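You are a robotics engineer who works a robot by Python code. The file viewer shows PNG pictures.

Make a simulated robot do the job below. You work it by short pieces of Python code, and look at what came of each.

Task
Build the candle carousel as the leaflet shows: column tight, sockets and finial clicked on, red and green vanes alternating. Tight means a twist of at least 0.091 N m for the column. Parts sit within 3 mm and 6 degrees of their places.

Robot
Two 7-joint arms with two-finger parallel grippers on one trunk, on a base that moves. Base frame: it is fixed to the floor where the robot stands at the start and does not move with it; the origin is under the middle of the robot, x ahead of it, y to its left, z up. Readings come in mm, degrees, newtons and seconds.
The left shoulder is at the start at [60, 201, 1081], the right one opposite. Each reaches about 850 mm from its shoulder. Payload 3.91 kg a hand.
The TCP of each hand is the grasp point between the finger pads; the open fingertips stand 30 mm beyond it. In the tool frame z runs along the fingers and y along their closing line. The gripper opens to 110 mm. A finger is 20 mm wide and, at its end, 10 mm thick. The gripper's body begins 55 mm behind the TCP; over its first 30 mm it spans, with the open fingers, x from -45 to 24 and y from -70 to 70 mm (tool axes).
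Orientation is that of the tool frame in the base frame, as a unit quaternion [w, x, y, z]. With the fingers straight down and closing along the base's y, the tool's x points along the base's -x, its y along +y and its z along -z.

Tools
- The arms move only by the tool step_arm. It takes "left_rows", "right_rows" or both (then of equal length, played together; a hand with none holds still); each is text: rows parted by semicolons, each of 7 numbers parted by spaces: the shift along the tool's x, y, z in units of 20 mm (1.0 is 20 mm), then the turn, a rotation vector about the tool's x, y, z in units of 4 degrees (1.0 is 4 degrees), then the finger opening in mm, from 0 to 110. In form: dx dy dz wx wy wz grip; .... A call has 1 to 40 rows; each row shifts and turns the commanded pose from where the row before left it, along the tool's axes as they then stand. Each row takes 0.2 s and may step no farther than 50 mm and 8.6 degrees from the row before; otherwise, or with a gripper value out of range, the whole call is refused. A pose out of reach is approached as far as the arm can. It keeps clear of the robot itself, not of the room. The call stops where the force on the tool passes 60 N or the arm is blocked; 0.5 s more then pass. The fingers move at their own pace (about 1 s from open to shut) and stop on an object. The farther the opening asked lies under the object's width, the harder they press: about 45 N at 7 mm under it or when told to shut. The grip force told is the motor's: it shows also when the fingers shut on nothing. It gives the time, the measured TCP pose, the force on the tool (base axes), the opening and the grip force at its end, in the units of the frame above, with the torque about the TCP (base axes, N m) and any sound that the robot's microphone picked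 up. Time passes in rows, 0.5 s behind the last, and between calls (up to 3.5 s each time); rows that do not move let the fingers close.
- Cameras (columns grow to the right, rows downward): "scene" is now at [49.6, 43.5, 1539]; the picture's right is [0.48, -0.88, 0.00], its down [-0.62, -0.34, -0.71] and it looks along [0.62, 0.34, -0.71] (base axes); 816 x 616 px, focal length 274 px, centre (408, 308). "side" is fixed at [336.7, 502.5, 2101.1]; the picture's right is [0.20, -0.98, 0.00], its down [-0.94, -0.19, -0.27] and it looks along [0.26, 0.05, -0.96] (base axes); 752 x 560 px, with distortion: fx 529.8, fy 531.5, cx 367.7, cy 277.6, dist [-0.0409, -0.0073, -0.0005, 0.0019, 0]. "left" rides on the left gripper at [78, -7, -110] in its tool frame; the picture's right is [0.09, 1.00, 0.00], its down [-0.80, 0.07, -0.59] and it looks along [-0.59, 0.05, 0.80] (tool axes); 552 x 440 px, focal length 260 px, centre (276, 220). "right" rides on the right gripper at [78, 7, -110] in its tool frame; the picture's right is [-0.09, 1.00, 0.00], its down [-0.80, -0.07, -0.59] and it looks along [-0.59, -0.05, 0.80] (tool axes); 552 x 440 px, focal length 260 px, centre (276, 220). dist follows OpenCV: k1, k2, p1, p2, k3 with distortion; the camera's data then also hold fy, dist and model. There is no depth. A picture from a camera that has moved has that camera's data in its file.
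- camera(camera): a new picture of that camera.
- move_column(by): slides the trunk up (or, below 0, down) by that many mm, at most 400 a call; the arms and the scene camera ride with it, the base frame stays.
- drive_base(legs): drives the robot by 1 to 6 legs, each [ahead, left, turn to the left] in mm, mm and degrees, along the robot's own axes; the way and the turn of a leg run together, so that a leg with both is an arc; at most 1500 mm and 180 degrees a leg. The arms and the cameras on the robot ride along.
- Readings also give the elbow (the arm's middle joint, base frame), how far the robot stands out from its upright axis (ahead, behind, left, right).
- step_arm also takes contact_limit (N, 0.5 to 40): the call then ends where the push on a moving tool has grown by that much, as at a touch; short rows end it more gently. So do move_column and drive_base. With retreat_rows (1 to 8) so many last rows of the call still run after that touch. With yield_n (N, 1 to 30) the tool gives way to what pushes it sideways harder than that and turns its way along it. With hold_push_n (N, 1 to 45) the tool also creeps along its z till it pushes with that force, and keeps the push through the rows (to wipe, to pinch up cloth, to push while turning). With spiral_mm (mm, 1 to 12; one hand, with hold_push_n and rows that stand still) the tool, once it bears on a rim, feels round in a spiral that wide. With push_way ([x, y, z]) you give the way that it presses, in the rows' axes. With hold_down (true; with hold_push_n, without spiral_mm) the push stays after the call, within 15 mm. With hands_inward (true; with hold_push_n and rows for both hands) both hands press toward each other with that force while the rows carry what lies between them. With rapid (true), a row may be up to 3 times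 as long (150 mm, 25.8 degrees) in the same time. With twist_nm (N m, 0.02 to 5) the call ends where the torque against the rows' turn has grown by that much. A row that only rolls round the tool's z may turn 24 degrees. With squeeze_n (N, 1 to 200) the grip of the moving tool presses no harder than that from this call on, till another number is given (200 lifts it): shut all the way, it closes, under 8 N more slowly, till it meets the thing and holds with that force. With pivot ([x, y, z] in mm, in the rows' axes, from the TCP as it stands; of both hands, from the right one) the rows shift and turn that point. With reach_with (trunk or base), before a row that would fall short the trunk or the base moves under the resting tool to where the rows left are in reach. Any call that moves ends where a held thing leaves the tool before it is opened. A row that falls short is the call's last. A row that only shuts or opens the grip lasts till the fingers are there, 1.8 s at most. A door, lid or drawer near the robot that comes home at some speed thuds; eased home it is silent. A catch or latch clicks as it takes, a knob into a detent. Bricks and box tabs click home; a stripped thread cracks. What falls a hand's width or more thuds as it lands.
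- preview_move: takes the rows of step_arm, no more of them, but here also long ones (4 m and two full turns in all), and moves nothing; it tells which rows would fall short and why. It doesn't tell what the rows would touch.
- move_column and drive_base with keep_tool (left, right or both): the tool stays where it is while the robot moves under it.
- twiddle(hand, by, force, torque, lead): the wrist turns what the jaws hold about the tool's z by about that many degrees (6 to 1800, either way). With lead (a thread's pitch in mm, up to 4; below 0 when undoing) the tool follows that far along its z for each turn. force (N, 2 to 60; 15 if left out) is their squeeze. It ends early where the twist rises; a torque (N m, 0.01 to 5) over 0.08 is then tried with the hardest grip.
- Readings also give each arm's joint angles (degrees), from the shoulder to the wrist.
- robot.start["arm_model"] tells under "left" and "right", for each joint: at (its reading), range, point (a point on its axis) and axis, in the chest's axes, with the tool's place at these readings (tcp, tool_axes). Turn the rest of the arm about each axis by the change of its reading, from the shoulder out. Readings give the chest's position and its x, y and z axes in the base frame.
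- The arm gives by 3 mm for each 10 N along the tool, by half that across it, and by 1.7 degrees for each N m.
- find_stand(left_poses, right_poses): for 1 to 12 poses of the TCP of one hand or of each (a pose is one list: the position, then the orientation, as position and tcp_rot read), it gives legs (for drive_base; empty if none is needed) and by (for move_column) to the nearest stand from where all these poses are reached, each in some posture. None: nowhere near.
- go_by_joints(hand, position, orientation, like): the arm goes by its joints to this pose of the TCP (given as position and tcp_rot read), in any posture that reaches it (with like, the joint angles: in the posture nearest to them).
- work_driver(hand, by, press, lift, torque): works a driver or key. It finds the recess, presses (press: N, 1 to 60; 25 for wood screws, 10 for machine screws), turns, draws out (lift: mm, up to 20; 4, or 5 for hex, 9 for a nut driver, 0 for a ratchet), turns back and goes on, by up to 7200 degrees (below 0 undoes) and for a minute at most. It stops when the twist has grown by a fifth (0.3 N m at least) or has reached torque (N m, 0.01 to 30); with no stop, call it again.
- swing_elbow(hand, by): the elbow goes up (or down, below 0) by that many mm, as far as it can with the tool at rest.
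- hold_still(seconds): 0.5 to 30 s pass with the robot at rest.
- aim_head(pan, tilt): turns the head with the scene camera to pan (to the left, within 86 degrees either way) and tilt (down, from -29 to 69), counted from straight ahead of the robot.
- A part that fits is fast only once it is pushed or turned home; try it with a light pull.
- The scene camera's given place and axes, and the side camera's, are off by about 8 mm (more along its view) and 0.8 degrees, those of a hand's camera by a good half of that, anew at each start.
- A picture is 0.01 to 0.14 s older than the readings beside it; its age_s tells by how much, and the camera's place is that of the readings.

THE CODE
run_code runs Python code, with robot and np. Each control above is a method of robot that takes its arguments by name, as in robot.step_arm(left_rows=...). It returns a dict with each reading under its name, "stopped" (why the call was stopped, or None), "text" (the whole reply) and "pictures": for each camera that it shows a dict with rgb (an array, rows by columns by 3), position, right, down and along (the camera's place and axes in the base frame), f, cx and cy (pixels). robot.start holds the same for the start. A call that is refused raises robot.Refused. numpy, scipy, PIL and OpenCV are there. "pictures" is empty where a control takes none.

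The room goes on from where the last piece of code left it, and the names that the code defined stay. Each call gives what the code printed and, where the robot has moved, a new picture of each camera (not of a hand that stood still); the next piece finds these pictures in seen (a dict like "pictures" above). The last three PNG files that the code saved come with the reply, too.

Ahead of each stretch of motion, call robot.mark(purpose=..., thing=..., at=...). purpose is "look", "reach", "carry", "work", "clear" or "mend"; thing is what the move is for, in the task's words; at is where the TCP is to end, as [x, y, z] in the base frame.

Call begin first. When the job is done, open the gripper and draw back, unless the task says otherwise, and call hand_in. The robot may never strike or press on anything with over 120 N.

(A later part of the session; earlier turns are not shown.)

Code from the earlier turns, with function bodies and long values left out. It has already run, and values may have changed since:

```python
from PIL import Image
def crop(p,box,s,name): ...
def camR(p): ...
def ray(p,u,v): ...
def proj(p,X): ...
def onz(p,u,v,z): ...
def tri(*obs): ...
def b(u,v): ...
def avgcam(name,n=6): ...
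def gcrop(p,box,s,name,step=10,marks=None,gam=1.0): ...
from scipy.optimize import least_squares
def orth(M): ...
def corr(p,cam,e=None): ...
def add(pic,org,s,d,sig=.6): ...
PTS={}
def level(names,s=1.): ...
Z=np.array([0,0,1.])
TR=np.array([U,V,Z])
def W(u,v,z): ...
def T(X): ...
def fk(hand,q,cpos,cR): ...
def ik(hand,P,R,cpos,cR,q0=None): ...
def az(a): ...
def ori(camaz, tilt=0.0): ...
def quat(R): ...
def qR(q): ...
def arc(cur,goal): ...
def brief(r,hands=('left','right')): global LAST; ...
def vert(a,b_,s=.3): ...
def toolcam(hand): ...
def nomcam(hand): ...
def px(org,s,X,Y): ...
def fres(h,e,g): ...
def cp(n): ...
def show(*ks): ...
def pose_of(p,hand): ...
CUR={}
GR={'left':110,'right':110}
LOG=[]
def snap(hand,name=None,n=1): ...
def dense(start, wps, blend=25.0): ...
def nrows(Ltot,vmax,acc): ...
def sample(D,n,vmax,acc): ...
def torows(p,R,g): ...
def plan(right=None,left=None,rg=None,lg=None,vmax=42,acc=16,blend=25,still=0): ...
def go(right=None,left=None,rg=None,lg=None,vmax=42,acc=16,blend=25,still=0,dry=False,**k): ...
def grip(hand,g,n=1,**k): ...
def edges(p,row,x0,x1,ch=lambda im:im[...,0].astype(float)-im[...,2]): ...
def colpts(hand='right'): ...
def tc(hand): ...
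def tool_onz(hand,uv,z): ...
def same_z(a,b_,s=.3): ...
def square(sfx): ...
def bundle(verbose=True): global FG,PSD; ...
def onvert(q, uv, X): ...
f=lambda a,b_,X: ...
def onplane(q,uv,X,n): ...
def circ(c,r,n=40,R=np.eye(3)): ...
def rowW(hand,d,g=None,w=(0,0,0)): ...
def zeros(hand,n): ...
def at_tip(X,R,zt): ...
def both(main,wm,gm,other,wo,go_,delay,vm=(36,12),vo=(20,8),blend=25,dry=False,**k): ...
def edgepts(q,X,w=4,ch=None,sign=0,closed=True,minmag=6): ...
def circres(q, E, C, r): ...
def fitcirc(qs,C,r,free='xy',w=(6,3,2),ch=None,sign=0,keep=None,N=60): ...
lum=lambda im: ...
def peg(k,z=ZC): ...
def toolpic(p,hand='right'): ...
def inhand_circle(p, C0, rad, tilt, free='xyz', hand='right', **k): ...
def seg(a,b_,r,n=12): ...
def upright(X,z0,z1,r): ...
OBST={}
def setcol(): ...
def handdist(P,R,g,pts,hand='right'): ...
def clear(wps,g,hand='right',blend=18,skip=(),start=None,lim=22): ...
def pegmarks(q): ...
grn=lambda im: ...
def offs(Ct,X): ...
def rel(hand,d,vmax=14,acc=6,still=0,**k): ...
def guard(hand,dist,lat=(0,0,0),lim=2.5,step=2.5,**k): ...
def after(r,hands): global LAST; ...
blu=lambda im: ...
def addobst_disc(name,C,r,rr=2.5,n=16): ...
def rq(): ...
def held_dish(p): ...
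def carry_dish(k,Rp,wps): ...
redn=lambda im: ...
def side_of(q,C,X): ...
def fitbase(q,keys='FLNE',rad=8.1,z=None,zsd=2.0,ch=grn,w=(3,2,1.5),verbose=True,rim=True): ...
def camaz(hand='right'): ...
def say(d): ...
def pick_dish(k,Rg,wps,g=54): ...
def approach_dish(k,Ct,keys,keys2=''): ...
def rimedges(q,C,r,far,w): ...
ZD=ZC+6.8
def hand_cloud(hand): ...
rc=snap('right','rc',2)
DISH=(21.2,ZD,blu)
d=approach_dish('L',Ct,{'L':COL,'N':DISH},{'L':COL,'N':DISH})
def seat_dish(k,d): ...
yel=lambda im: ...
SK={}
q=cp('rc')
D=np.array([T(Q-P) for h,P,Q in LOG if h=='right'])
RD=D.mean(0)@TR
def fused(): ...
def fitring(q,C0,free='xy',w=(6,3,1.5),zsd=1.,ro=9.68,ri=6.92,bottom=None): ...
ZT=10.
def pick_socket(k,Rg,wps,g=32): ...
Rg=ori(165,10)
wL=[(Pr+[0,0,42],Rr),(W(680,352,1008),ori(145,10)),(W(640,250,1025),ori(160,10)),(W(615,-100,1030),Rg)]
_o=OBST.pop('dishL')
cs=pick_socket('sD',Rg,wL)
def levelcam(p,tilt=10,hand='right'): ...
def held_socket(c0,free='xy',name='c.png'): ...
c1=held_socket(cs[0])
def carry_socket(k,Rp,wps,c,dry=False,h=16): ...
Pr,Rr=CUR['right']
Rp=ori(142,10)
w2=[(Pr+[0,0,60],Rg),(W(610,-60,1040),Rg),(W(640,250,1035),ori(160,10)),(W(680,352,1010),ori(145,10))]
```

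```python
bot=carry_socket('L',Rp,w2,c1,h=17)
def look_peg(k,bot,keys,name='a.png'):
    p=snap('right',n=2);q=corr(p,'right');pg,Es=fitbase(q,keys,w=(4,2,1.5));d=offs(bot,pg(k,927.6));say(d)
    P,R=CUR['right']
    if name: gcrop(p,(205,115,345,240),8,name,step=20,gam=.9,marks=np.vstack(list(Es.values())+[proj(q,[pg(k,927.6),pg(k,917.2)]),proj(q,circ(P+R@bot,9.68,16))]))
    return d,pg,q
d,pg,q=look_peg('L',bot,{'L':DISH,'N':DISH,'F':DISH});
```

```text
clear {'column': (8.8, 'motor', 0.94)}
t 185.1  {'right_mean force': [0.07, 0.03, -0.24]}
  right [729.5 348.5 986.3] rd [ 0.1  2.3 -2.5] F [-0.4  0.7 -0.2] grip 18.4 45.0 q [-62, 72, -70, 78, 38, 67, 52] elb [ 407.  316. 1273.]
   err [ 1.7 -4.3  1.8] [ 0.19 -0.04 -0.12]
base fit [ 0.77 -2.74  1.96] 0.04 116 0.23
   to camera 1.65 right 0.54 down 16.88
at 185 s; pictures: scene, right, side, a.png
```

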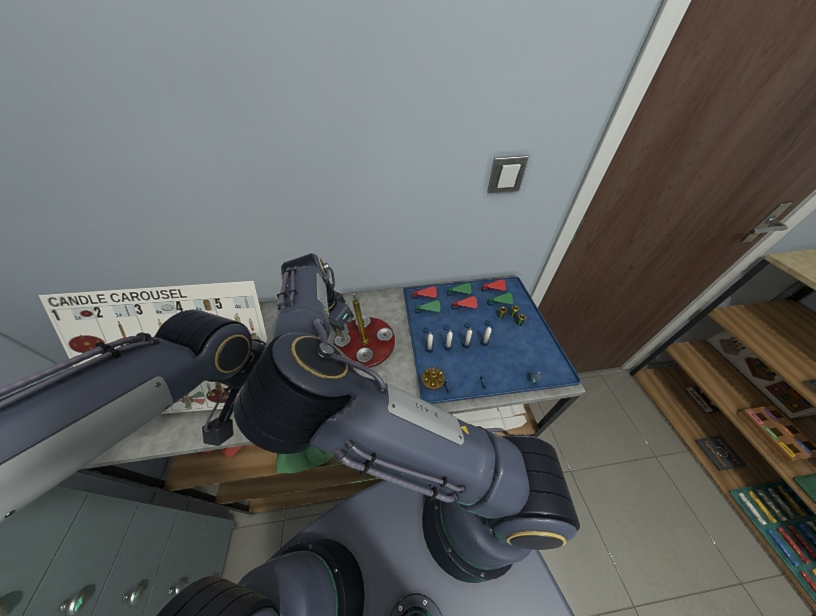

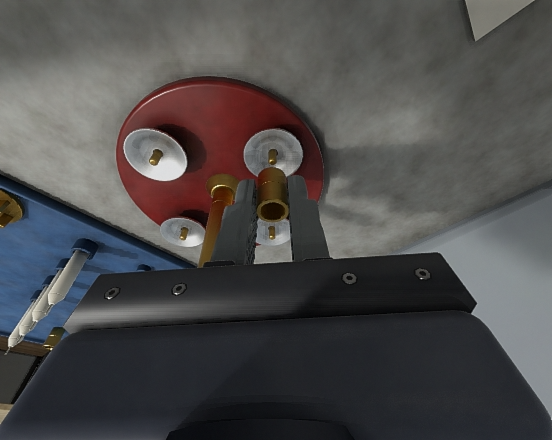

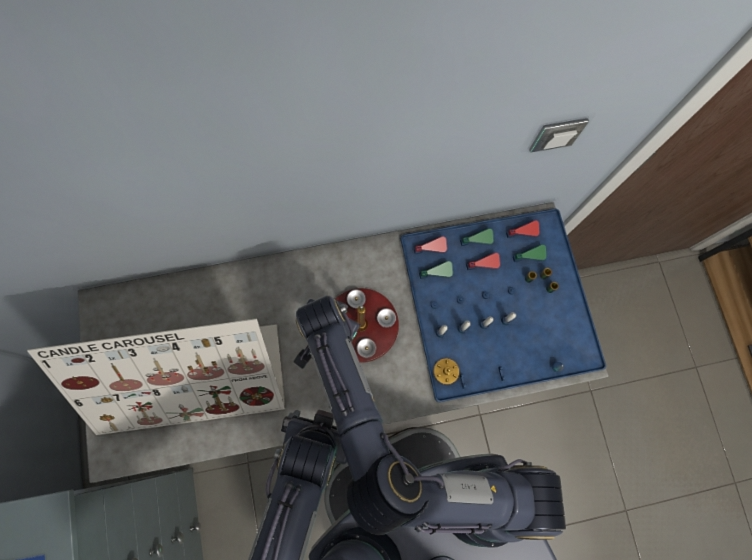

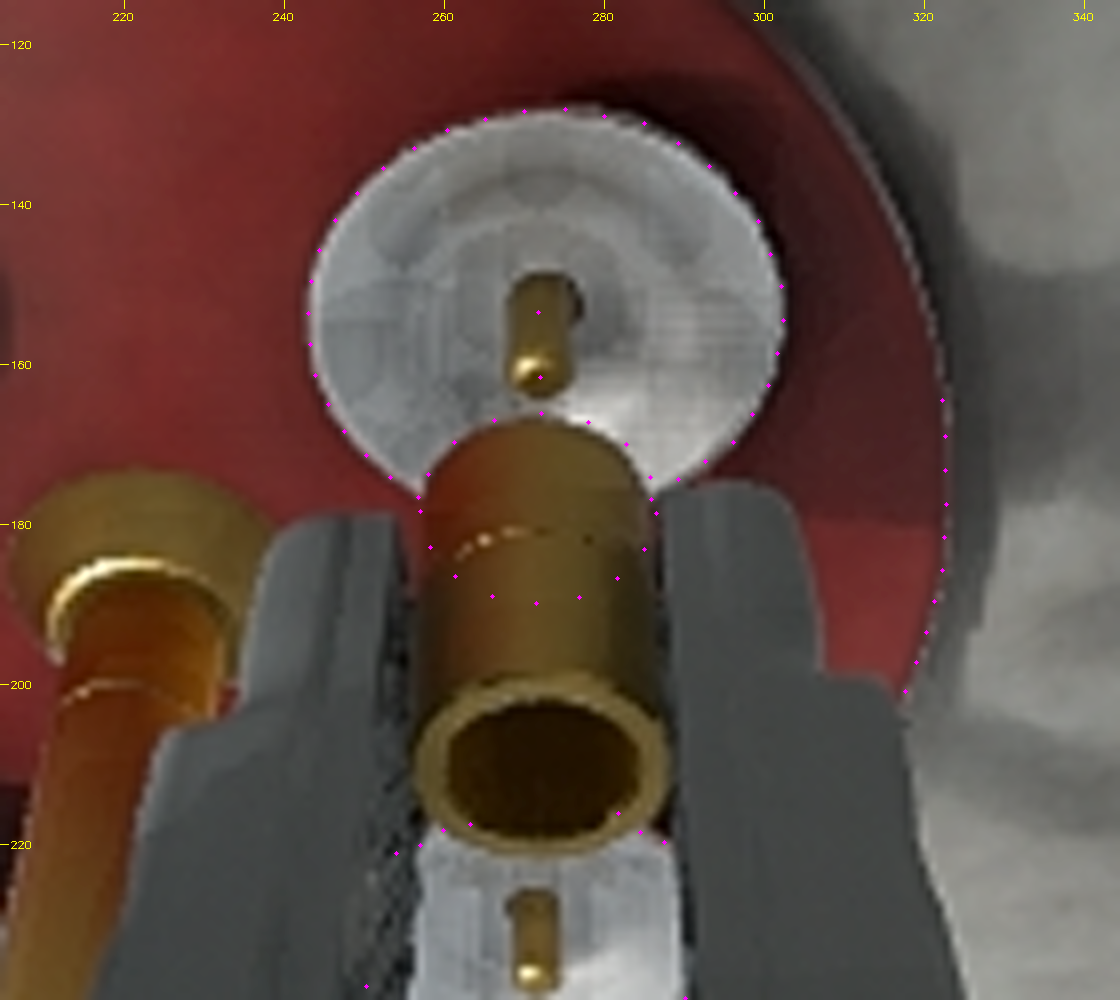

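```python
r=rel('right',d+[0,0,4],still=2,vmax=10,acc=5)
d,pg,q=look_peg('L',bot,{'L':DISH,'N':DISH},'a.png')
if np.hypot(*d[:2])<1.6:
    r=guard('right',-d[2]+10,lat=[d[0]*.6,d[1]*.6,0],lim=5,step=2)
    d,pg,q=look_peg('L',bot,{'L':DISH,'N':DISH},'b.png')
```

```text
t 186.2  {'right_mean force': [0.64, -0.33, -0.93]}
  right [728.9 350.3 972.7] rd [-0.9  1.7 -2. ] F [ 0.1 -0.  -0.3] grip 18.4 44.9 q [-62, 73, -69, 78, 39, 65, 52] elb [ 406.  318. 1273.]
   err [ 0.3  0.3 -0.8] [-0.11  0.06 -0.08]
base fit [ 0.8  -1.77  1.61] -0.0 88 0.21
   to camera 0.62 right 0.45 down 3.57
t 188.2 STOP stopped in row 7 (right hand): the force on the tool changed by as much as was asked; the commanded pose now l 
  right [728.7 352.  963.4] rd [-1.   1.6 -0.5] F [-2.8  0.3 -2.3] grip 18.4 44.9 q [-61, 73, -68, 78, 39, 64, 52] elb [ 412.  321. 1269.]
   sank 9.2 of 13.57301782546051
base fit [ 0.88 -1.76  0.77] -0.03 83 0.2
   to camera -0.77 right -0.57 down -4.83
at 188 s; pictures: scene, right, side, a.png, b.png
```

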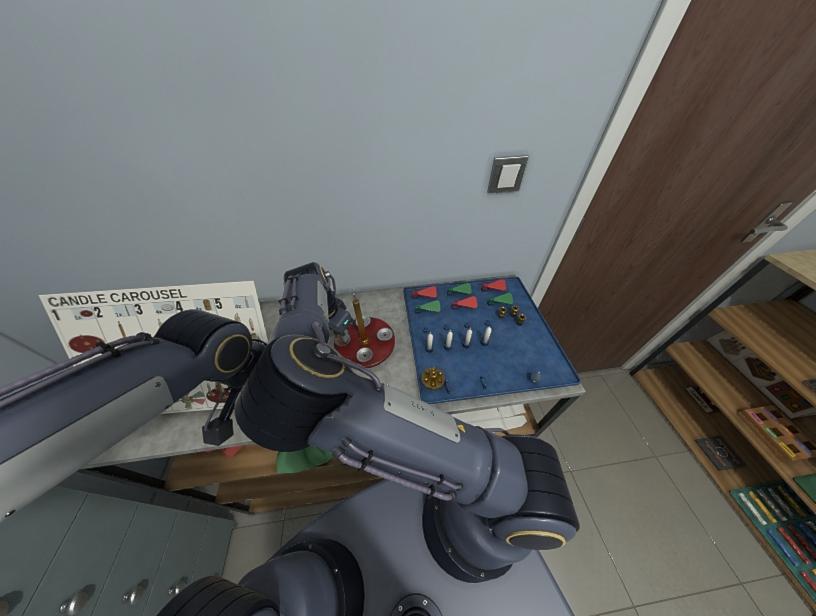

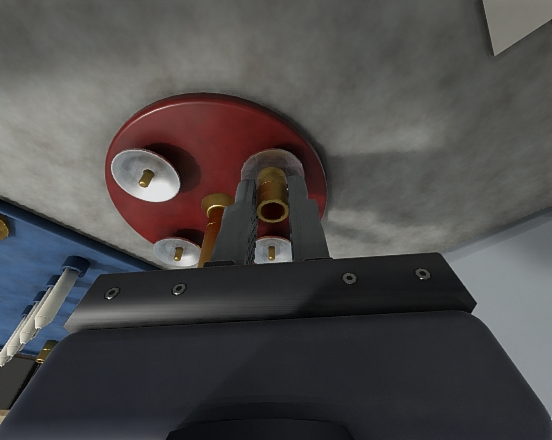

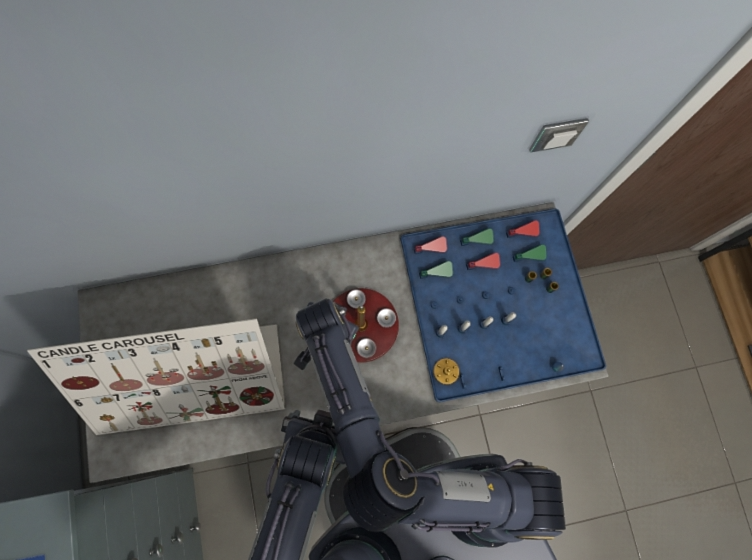

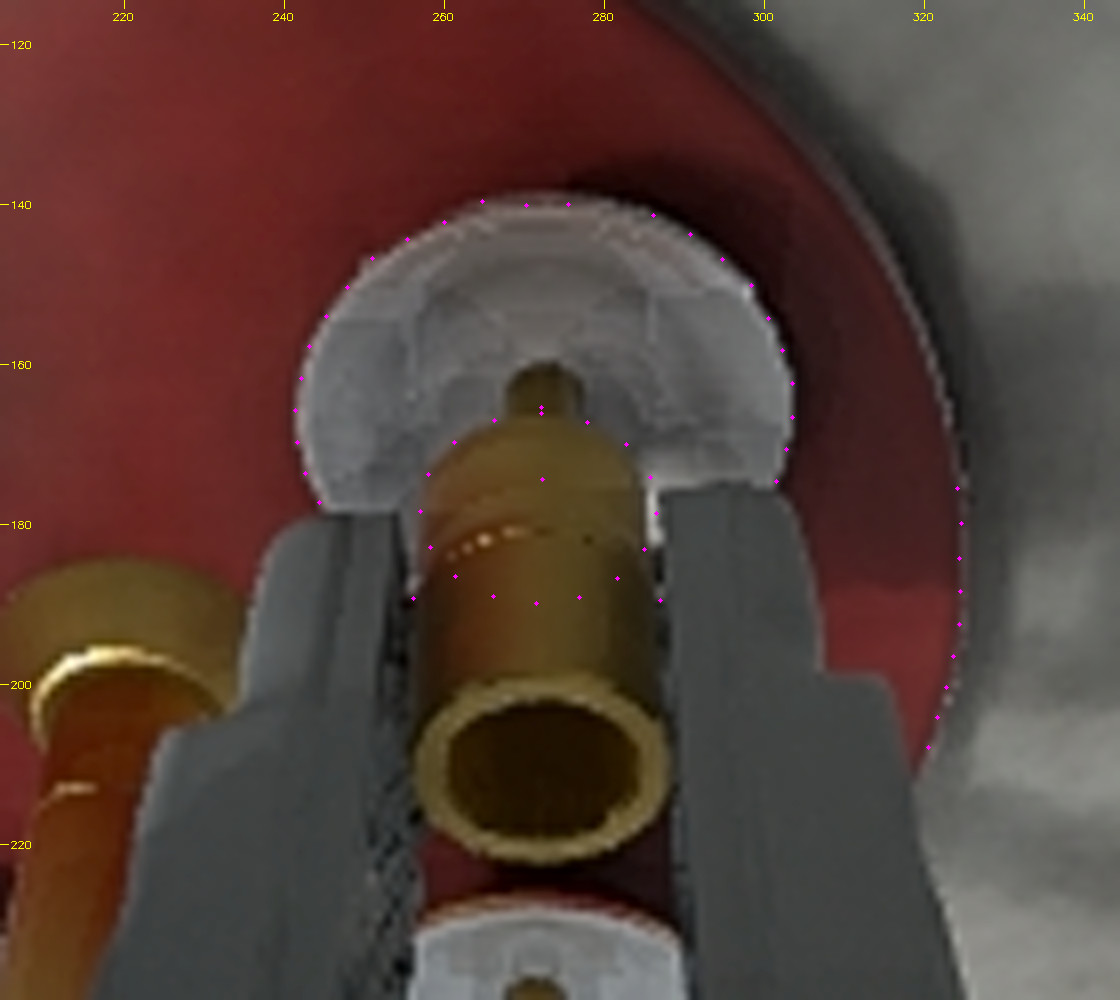

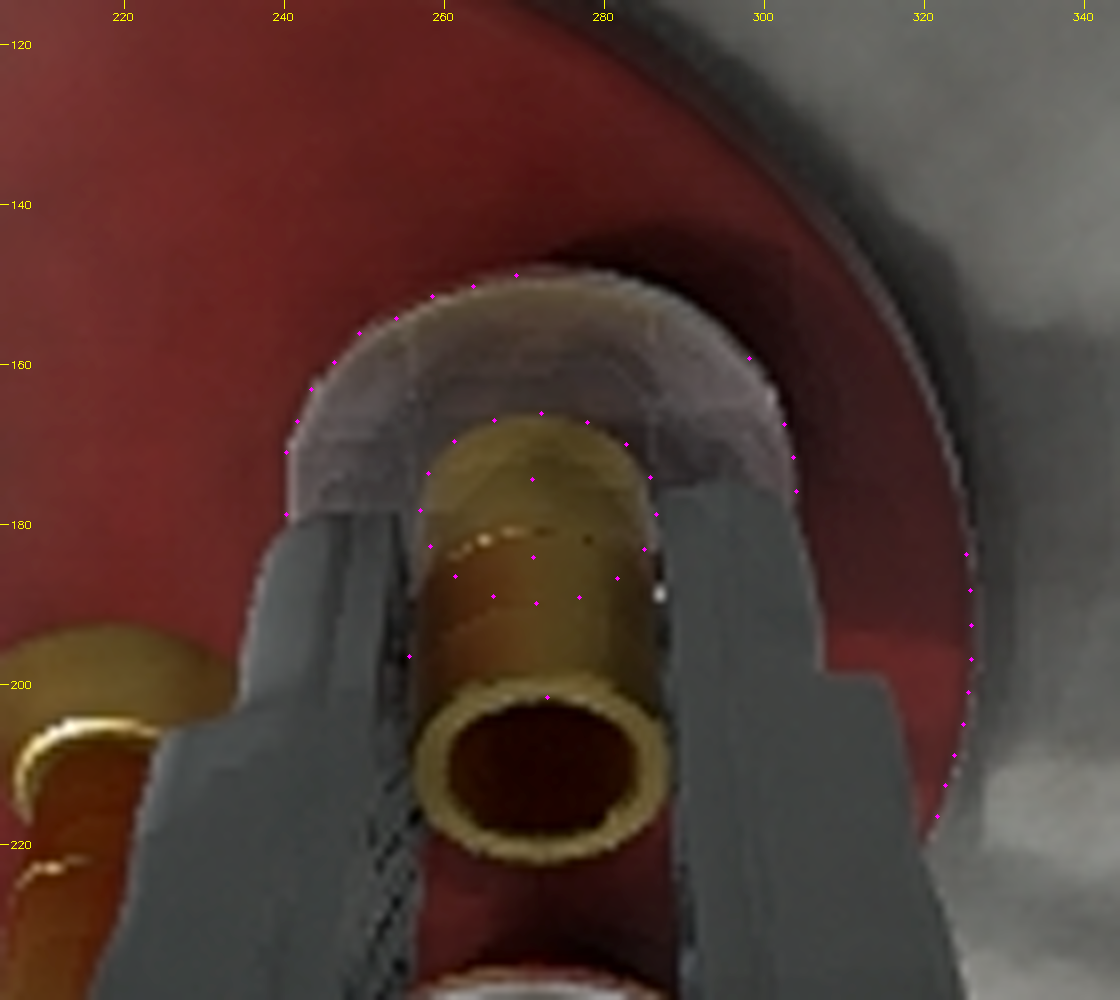

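```python
def press(f,n=7,hand='right',**k):
    dn=(CUR[hand][1].T@-Z).tolist();z0=CUR[hand][0][2]
    r=robot.step_arm(**{hand+'_rows':zeros(hand,n)},hold_push_n=f,push_way=dn,**k);after(r,[hand]);print('   sank',round(z0-CUR[hand][0][2],1));return r
robot.mark(purpose='work',thing='socket',at=(CUR['right'][0]-[0,0,6]).tolist())
r=press(22)
d,pg,q=look_peg('L',bot,{'L':DISH,'N':DISH},'b.png')
```

```text
t 189.8  {'right_mean force': [-2.88, -3.3, 14.25], 'heard': 'snap'}
  right [728.3 351.8 958.1] rd [ 0.1  2.8 -3.5] F [-4.3 -1.2 21.1] grip 18.4 44.2 q [-60, 72, -64, 78, 36, 62, 54] elb [ 418.  313. 1275.]
   sank 5.4
base fit [ 0.86 -2.16  1.56] -0.02 81 0.19
   to camera -0.91 right -0.63 down -10.99
at 190 s; pictures: scene, right, side, b.png
```

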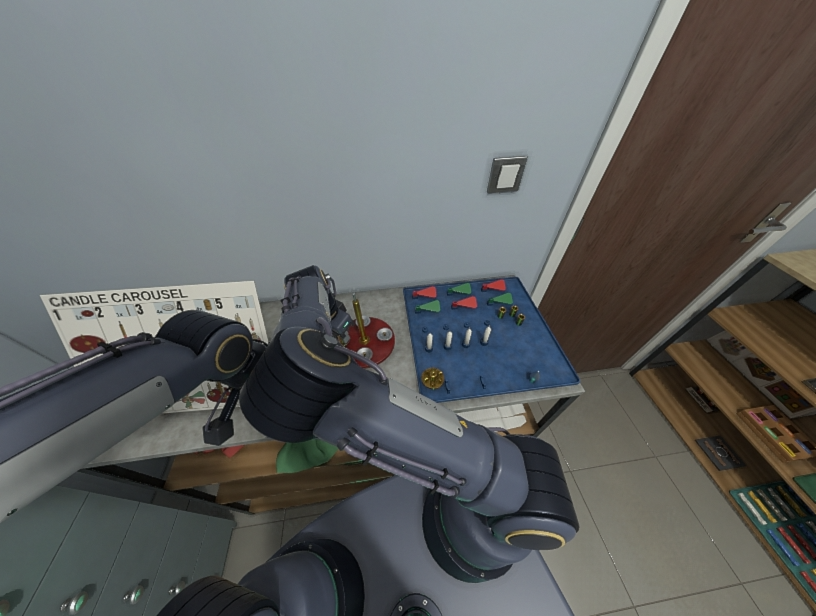

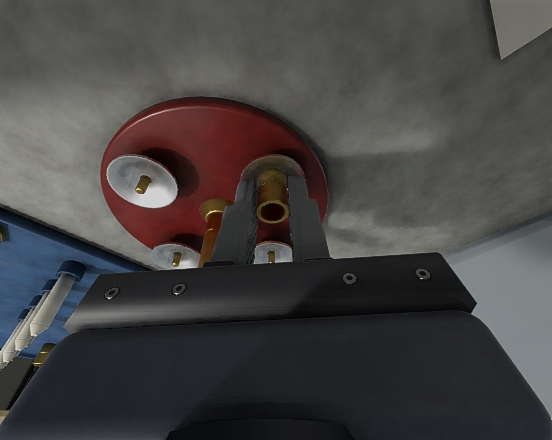

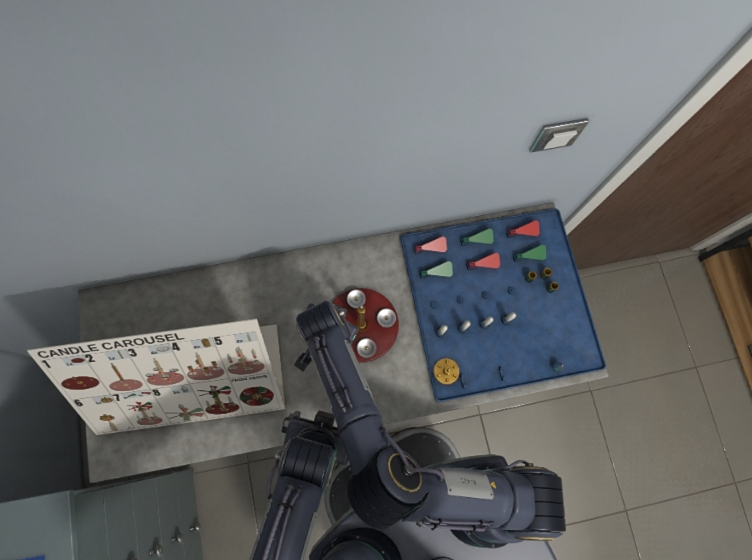

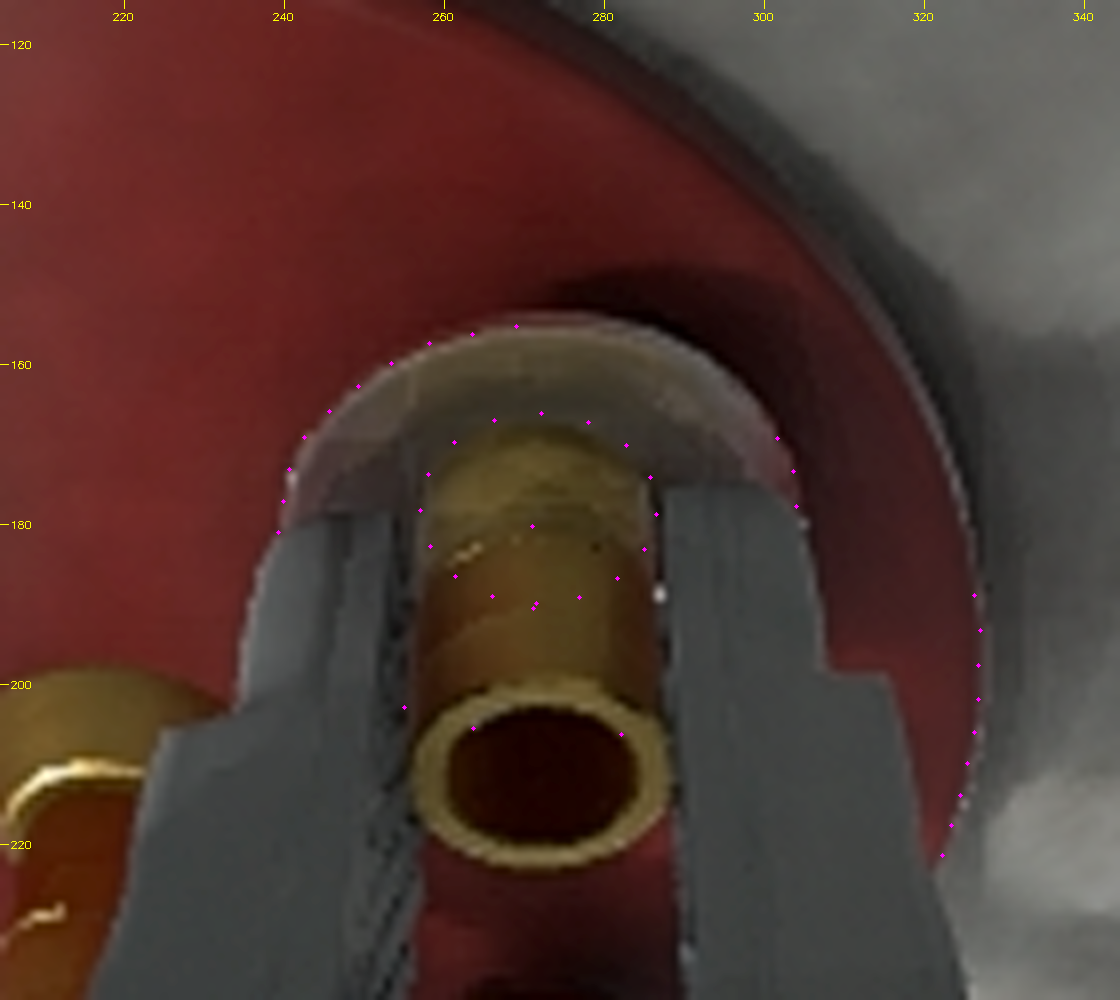

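```python
def pull(hand='right',extra=2.5,dist=14):
    f0=LAST[hand+'_contact_force'][2];z0=CUR[hand][0][2]
    rows=[rowW(hand,[0,0,x]) for x in [2,2,1.5]+[1]*int(dist-5.5)]
    r=robot.step_arm(**{hand+'_rows':'; '.join(rows)},contact_limit=float(max(f0,0)+extra));after(r,[hand]);print('   rose',round(CUR[hand][0][2]-z0,1));return r
r=pull()
d,pg,q=look_peg('L',bot,{'L':DISH,'N':DISH},'b.png')
```

```text
t 192.4  
  right [729.8 351.9 959.5] rd [-0.7  1.3 -2.2] F [-1.7  0.8 -8. ] grip 18.7 44.9 q [-60, 71, -64, 78, 35, 62, 54] elb [ 417.  312. 1276.]
   rose 1.5
base fit [ 1.73 -1.79  1.28] -0.2 79 0.17
   to camera -0.75 right -0.49 down -9.25
at 192 s; pictures: scene, side, b.png
```

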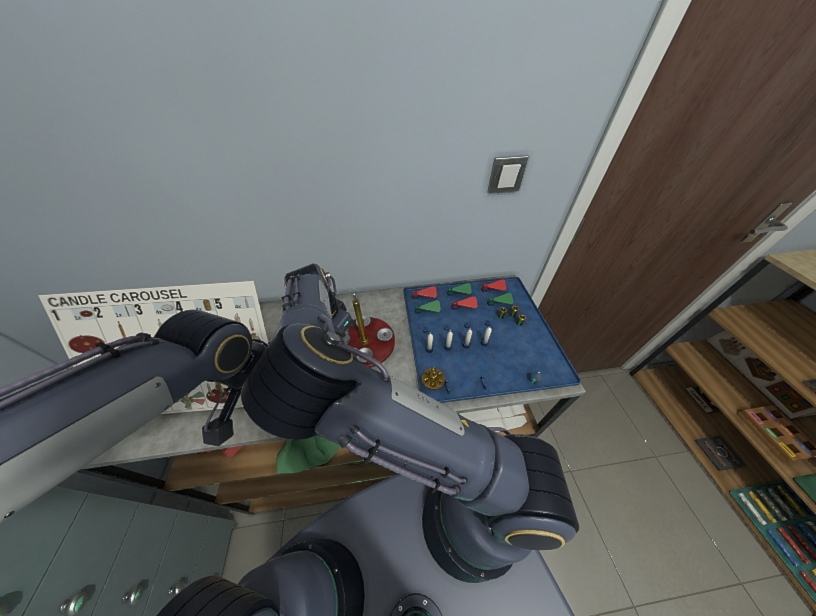

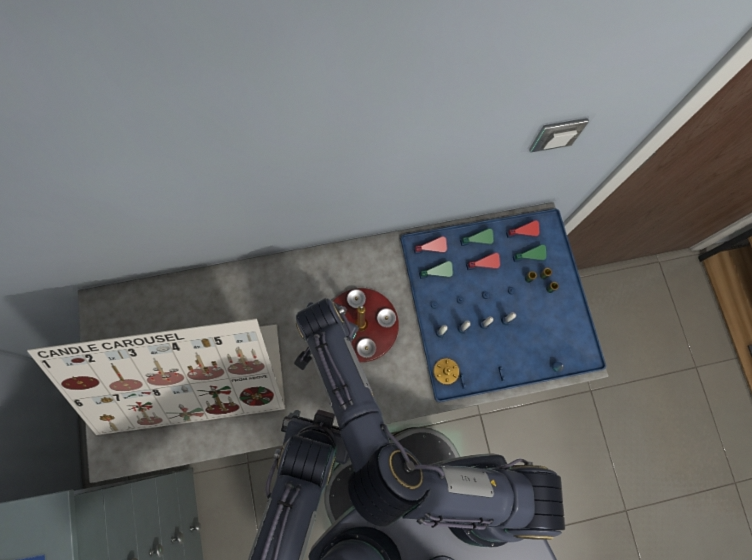

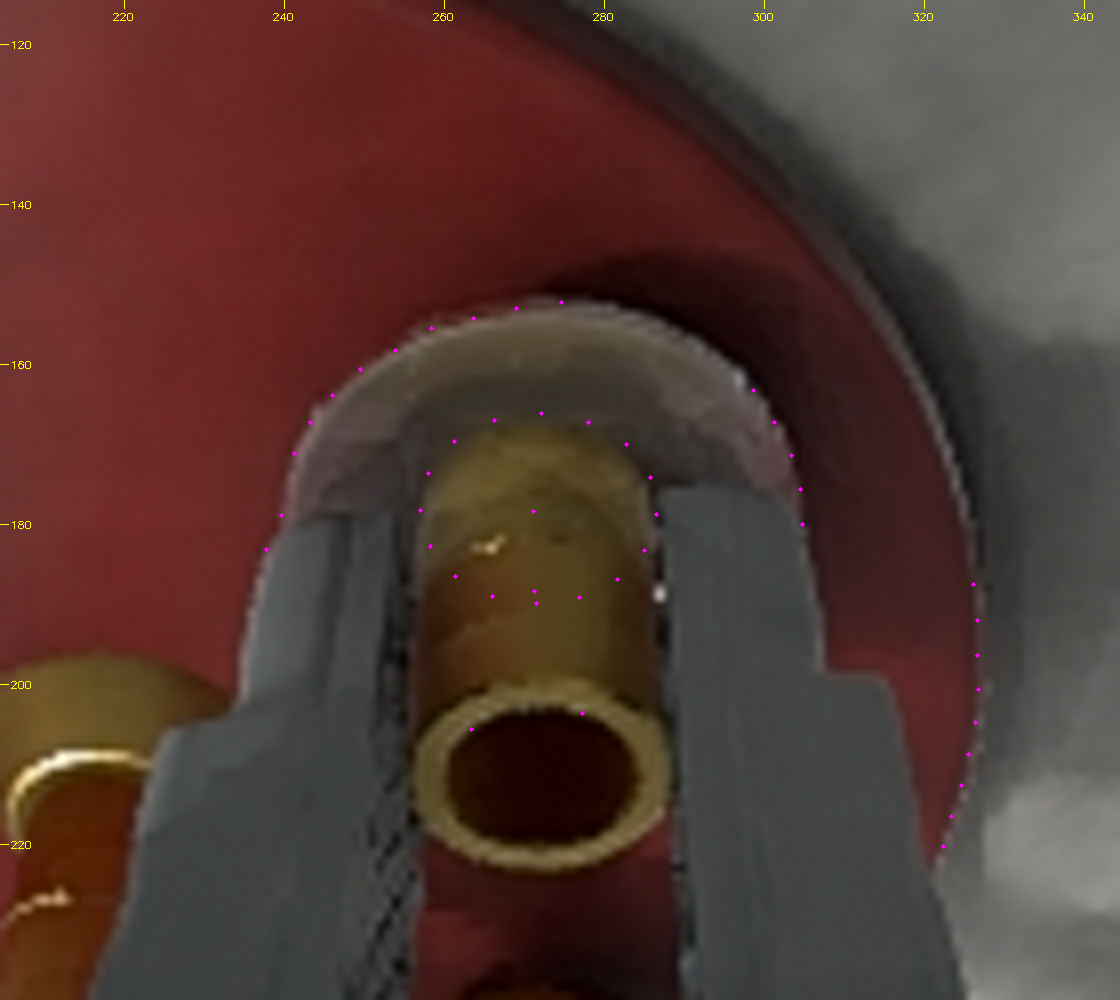

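```python
def release(g,down=0,hand='right',thing='socket'):
    robot.mark(purpose='clear',thing=thing,at=CUR[hand][0].tolist())
    rows=([rowW(hand,[0,0,-down])] if down else [])+['0 0 0 0 0 0 %.1f'%g]
    r=robot.step_arm(**{hand+'_rows':'; '.join(rows)});GR[hand]=g;after(r,[hand]);return r
r=release(32,3.5)
def check_socket(k,keys,name='b.png'):
    p=snap('right',n=2);q=corr(p,'right');pg,Es=fitbase(q,keys,w=(4,2,1.5))
    C,E2,info=fitring(q,pg(k,946.5),w=(5,3,1.5));d=C-pg(k,946.5);say(d)
    # slide along the sight line until it is over the pin
    v=C-q['position'];a=az(camaz());t=-(d@a)/(v@a);print('   top z',round((C+t*v)[2]-pg(k,0)[2],1),info)
    gcrop(p,(205,115,345,240),6,name,step=20,gam=.9,marks=np.vstack(list(Es.values())+E2))
check_socket('L',{'L':DISH,'N':DISH})
```

```text
t 193.4  
  right [728.6 351.  958.4] rd [ 1.1  2.2 -1.3] F [-0.2 -0.1 -0.8] grip 32.5 0.0 q [-60, 71, -64, 78, 35, 62, 54] elb [ 418.  313. 1278.]
base fit [-0.38 -2.68  0.16] -0.15 79 0.15
   to camera -2.81 right 0.28 down -0.00
   top z 949.4 (87, 0.32)
at 193 s; pictures: scene, right, side, b.png
```

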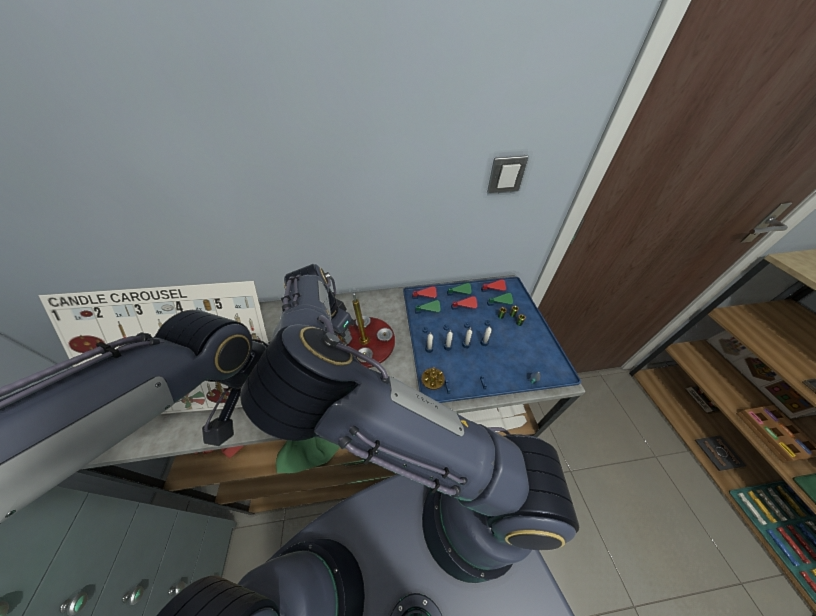

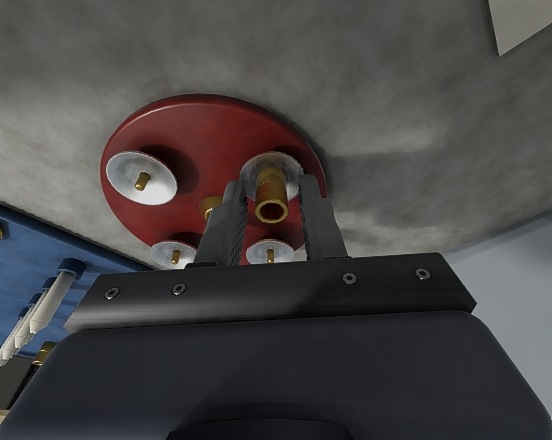

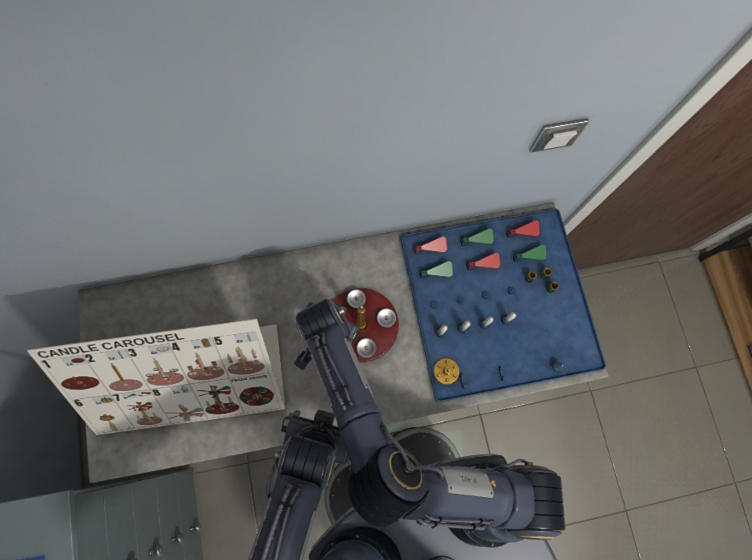

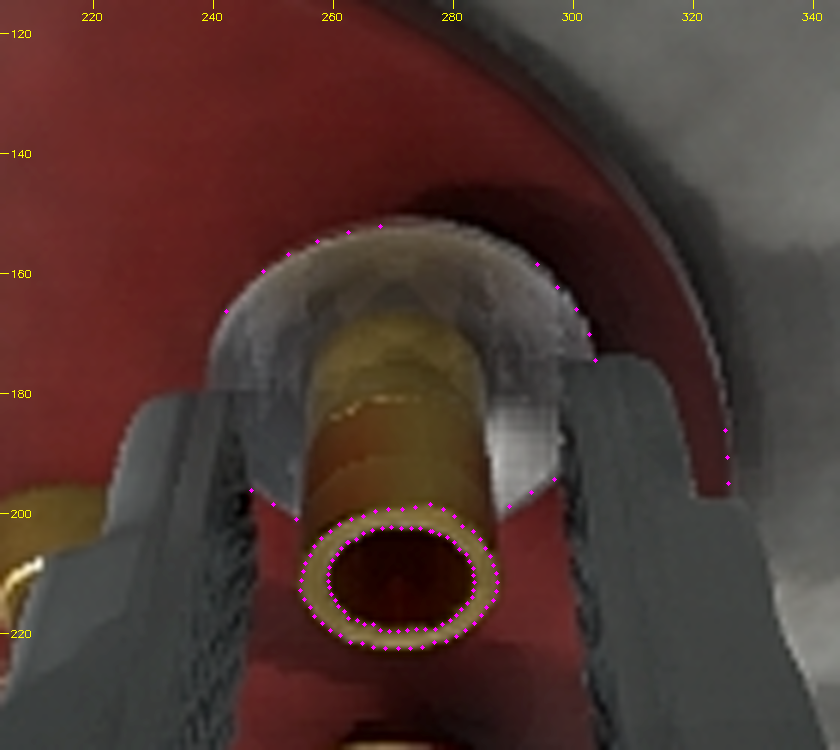

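```python
def pick_socket(k,Rg,wps,g=32,skip=()):
    C0=SK[k].copy();ob=OBST.pop(k)
    pre=at_tip(C0+[0,0,34],Rg,ZT);fin=at_tip(C0,Rg,ZT)
    robot.mark(purpose='reach',thing='socket',at=fin.tolist())
    assert clear(wps+[(pre,Rg),(fin,Rg)],g,skip=skip)>1.5
    go(right=wps+[(pre,Rg)],rg=g,blend=18,vmax=40,acc=13)
    q=rq();C,Es,info=fitring(q,C0-fused()*[0,0,1]);print('socket',T(C-C0),info)
    gcrop(q,(200,110,350,250),4,'b.png',step=20,gam=.9,marks=np.vstack(Es))
    assert info[0]>45 and np.linalg.norm(C-C0)<7
    go(right=[(at_tip(C,Rg,ZT),Rg)],vmax=14,acc=6)
    q=rq();C,Es,info=fitring(q,np.r_[C[:2],930-fused()[2]],w=(5,3,1.5));P,R=CUR['right'];c0=R.T@(C-P);print('in hand',c0,info)
    assert abs(c0[1])<3.5 and abs(c0[0])<4
    r=grip('right',0,squeeze_n=200)
    assert 15.5<r['right_grip_width']<21
    return held_socket(c0)
def addsock(k): OBST['sock'+k]=upright(peg(k),925,940,9.8)
Pr,Rr=CUR['right'];Rg=ori(183,10)
c1=pick_socket('sC',Rg,[(Pr+[0,0,42],Rr),(W(680,352,1020),ori(145,10)),(W(645,250,1030),ori(160,10)),(W(715,-60,1035),ori(180,10))])
addsock('L')
Pr,Rr=CUR['right'];Rp=ori(192,10)
bot=carry_socket('N',Rp,[(Pr+[0,0,62],Rg),(W(715,-60,1050),Rg),(W(665,210,1035),Rp)],c1,h=17)
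d,pg,q=look_peg('N',bot,{'N':DISH,'E':DISH});
```

```text
clear {'column': (9.3, 'motor', 0.07), 'c1': (21.7, 'finger+1', 0.53), 'sA': (17.3, 'finger+1', 0.99), 'sB': (14.9, 'finger+1', 0.99), 'dishL': (5.6, 'finger+1', 0.0)}
t 198.3  
  right [ 731.4 -162.7  971.7] rd [-0.4  1.9 -1.5] F [-0.5  0.3  0.1] grip 32.5 0.1 q [0, 29, -55, 94, 22, 47, -48] elb [ 505.   -2. 1359.]
   err [-0.1 -0.3 -2.2] [ 0.19  0.27 -0.28]
socket [ 1.92 -1.25 -0.  ] (89, 0.23)
t 199.4  
  right [ 733.9 -162.7  938.7] rd [-0.2  1.6 -1.3] F [0.  0.6 0.4] grip 32.5 0.0 q [5, 32, -51, 95, 25, 42, -51] elb [ 517.  -12. 1346.]
   err [ 0.5  0.9 -1.2] [ 0.14 -0.16  0.14]
in hand [ 1.55 -0.39  8.63] (76, 0.27)
t 200.2  {'right_mean force': [0.03, 0.02, 0.16]}
  right [ 734.  -163.1  938.7] rd [-0.2  1.6 -1.2] F [ 0.2 -0.1  0.9] grip 18.7 44.8 q [5, 32, -51, 95, 25, 42, -51] elb [ 517.  -12. 1346.]
held [1.31 0.31 8.67] (76, 0.32)
clear {'column': (9.6, 'motor', 1.0), 'sA': (15.8, 'finger+1', 0.02), 'sB': (12.3, 'finger+1', 0.02)}
t 204.9  {'right_mean force': [-0.07, -0.01, -0.56]}
  right [673.4 291.  983.3] rd [-1.3  1.9 -2.2] F [-0.9  0.1 -0.9] grip 18.7 44.6 q [-61, 47, -52, 103, 18, 43, 8] elb [ 401.  205. 1371.]
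   err [-0.1 -0.4 -0.1] [-0.39  0.04 -0.19]
base fit [ 1.81 -1.66  0.76] -0.56 101 0.22
   to camera -1.77 right -0.82 down 16.14
at 205 s; pictures: scene, right, side, b.png, c.png, a.png
```

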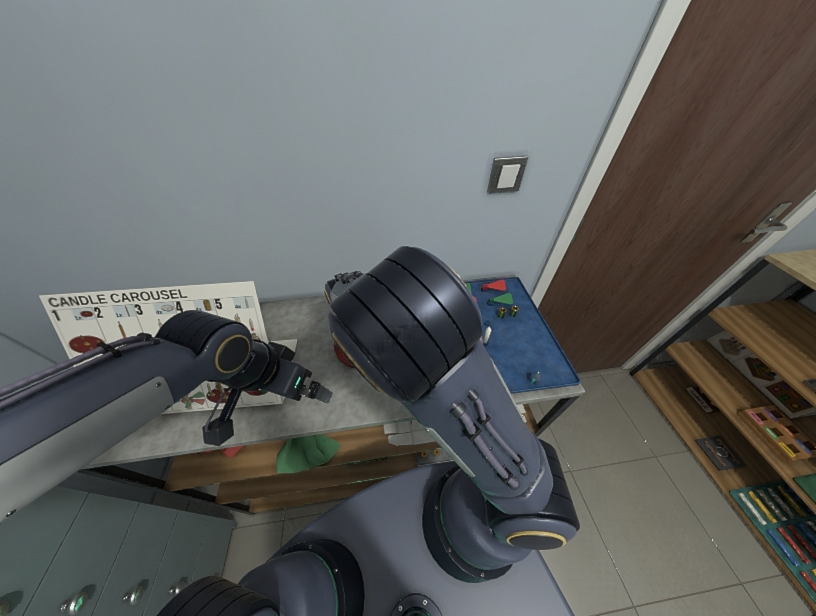

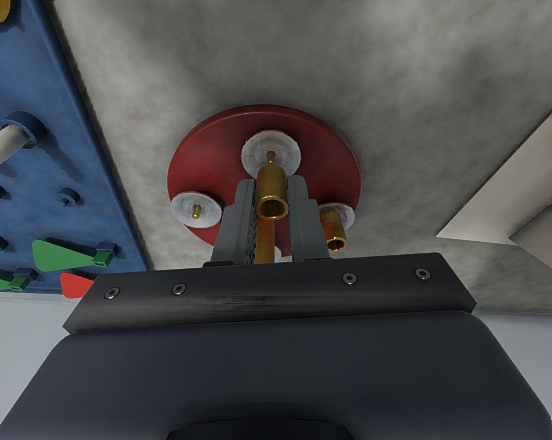

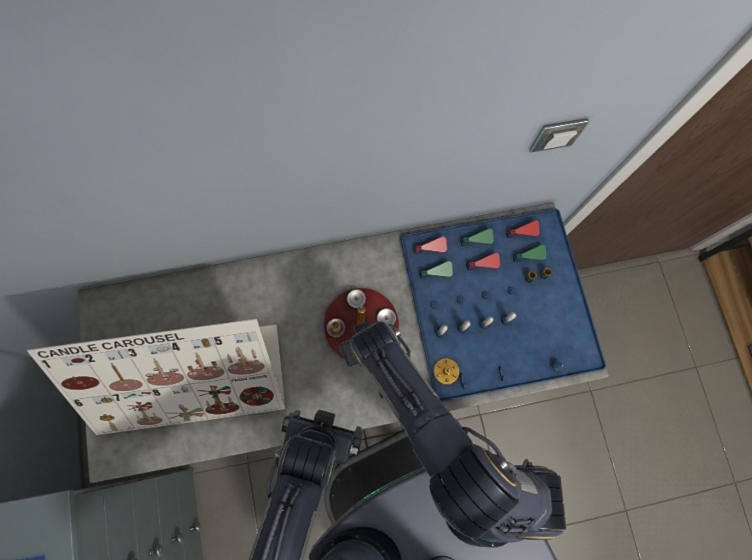

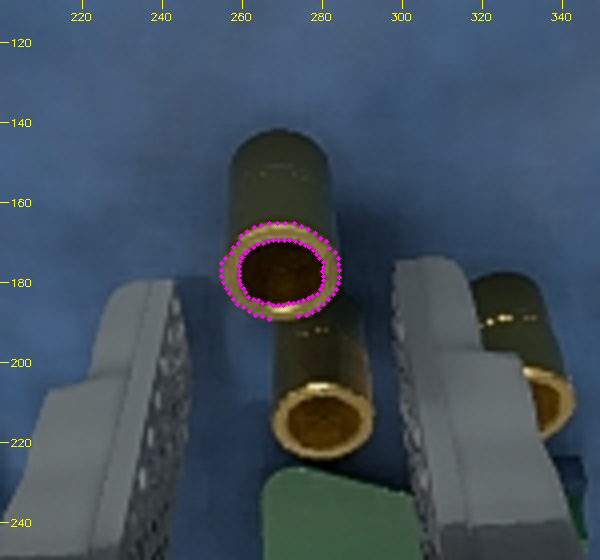

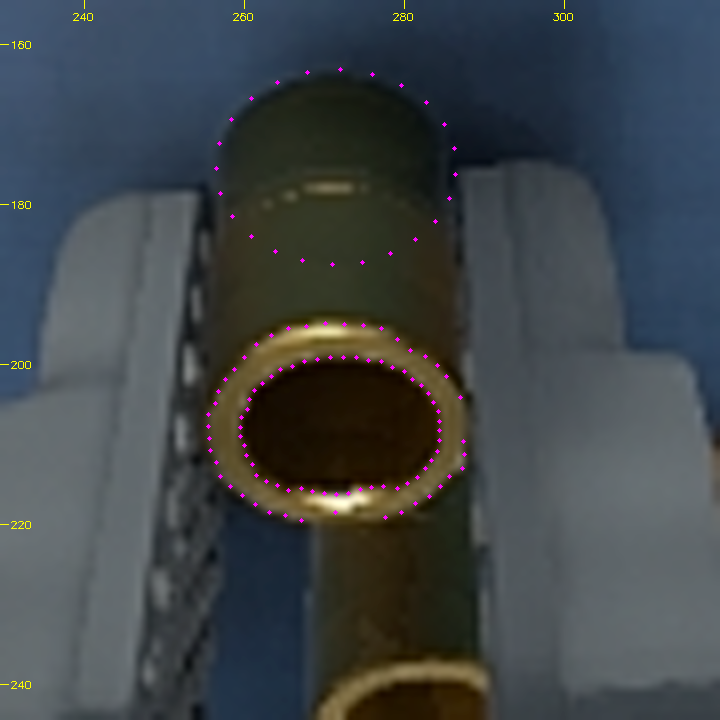

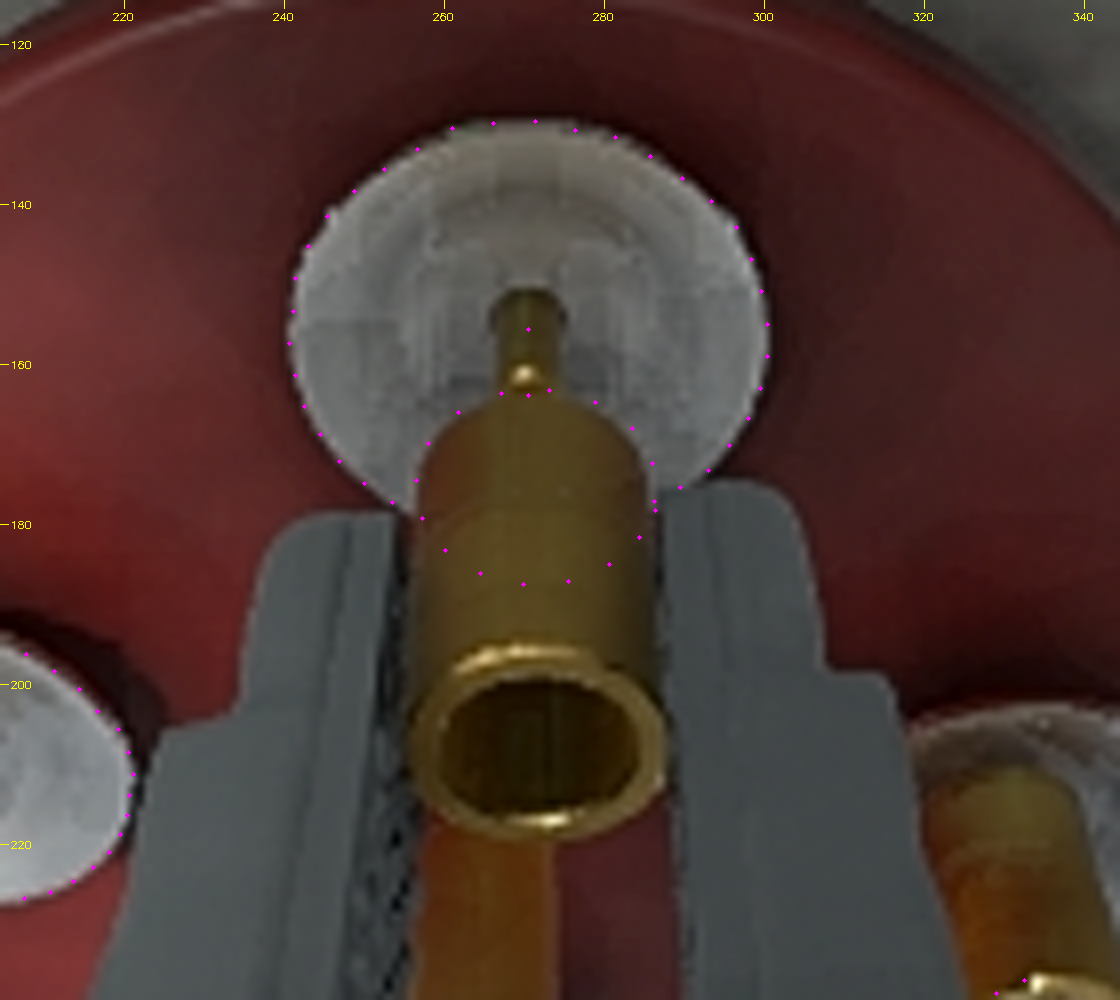

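```python
def pinfix(q,pg,k,xy,org=(205,115),s=8):
    X=onz(q,*px(org,s,*xy),pg(k,927.6)[2]);e=X-pg(k,927.6);say(e);return e
e=pinfix(q,pg,'N',(526,380))+.3*az(camaz())
def insert_socket(k,d,e,keys):
    r=rel('right',d+e+[0,0,4],still=2,vmax=10,acc=5)
    d,pg,q=look_peg(k,bot,keys,'a.png');d=d+e;say(d)
    if np.hypot(*d[:2])>1.7: return
    r=guard('right',-d[2]+5,lat=[d[0]*.5,d[1]*.5,0],lim=5,step=2)
    d,pg,q=look_peg(k,bot,keys,'b.png')
    if d[2]<2: return
    robot.mark(purpose='work',thing='socket',at=(CUR['right'][0]-[0,0,6]).tolist())
    r=press(20,7);d,pg,q=look_peg(k,bot,keys,'c.png');return r
r=insert_socket('N',d,e,{'N':DISH,'E':DISH})
```

```text
to camera 1.53 right -0.01 down -0.00
t 205.9  {'right_mean force': [0.52, -0.62, -0.55]}
  right [671.9 288.2 971.4] rd [ 0.9  3.3 -0.9] F [ 0.2 -0.4 -0.3] grip 18.7 45.0 q [-60, 48, -51, 104, 19, 41, 8] elb [ 405.  212. 1370.]
   err [-1.6 -2.   0.3] [ 0.07 -0.08  0.07]
base fit [ 1.1  -3.08  1.2 ] -0.58 80 0.28
   to camera -2.73 right 0.34 down 3.84
   to camera -0.90 right 0.33 down 3.84
t 207.2  
  right [673.2 291.  963.5] rd [ 0.4  1.1 -0.9] F [-1.   1.8  3.6] grip 18.7 45.2 q [-59, 48, -50, 104, 20, 40, 8] elb [ 408.  212. 1365.]
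   sank 7.9 of 8.84198804337143
base fit [ 1.21 -1.45  0.4 ] -0.6 80 0.27
   to camera -1.30 right -0.43 down -3.26
t 208.8  {'right_mean force': [-0.2, -0.12, 12.72], 'heard': 'snap'}
  right [673.2 292.1 957.3] rd [ 0.8 -0.7 -0.5] F [-1.2 -1.1 20. ] grip 18.7 45.1 q [-58, 49, -50, 104, 20, 38, 7] elb [ 415.  213. 1366.]
   sank 6.2
base fit [ 0.46 -0.04  0.96] -0.23 59 0.44
   to camera -0.50 right -0.56 down -10.02
at 209 s; pictures: scene, right, side, a.png, b.png, c.png
```

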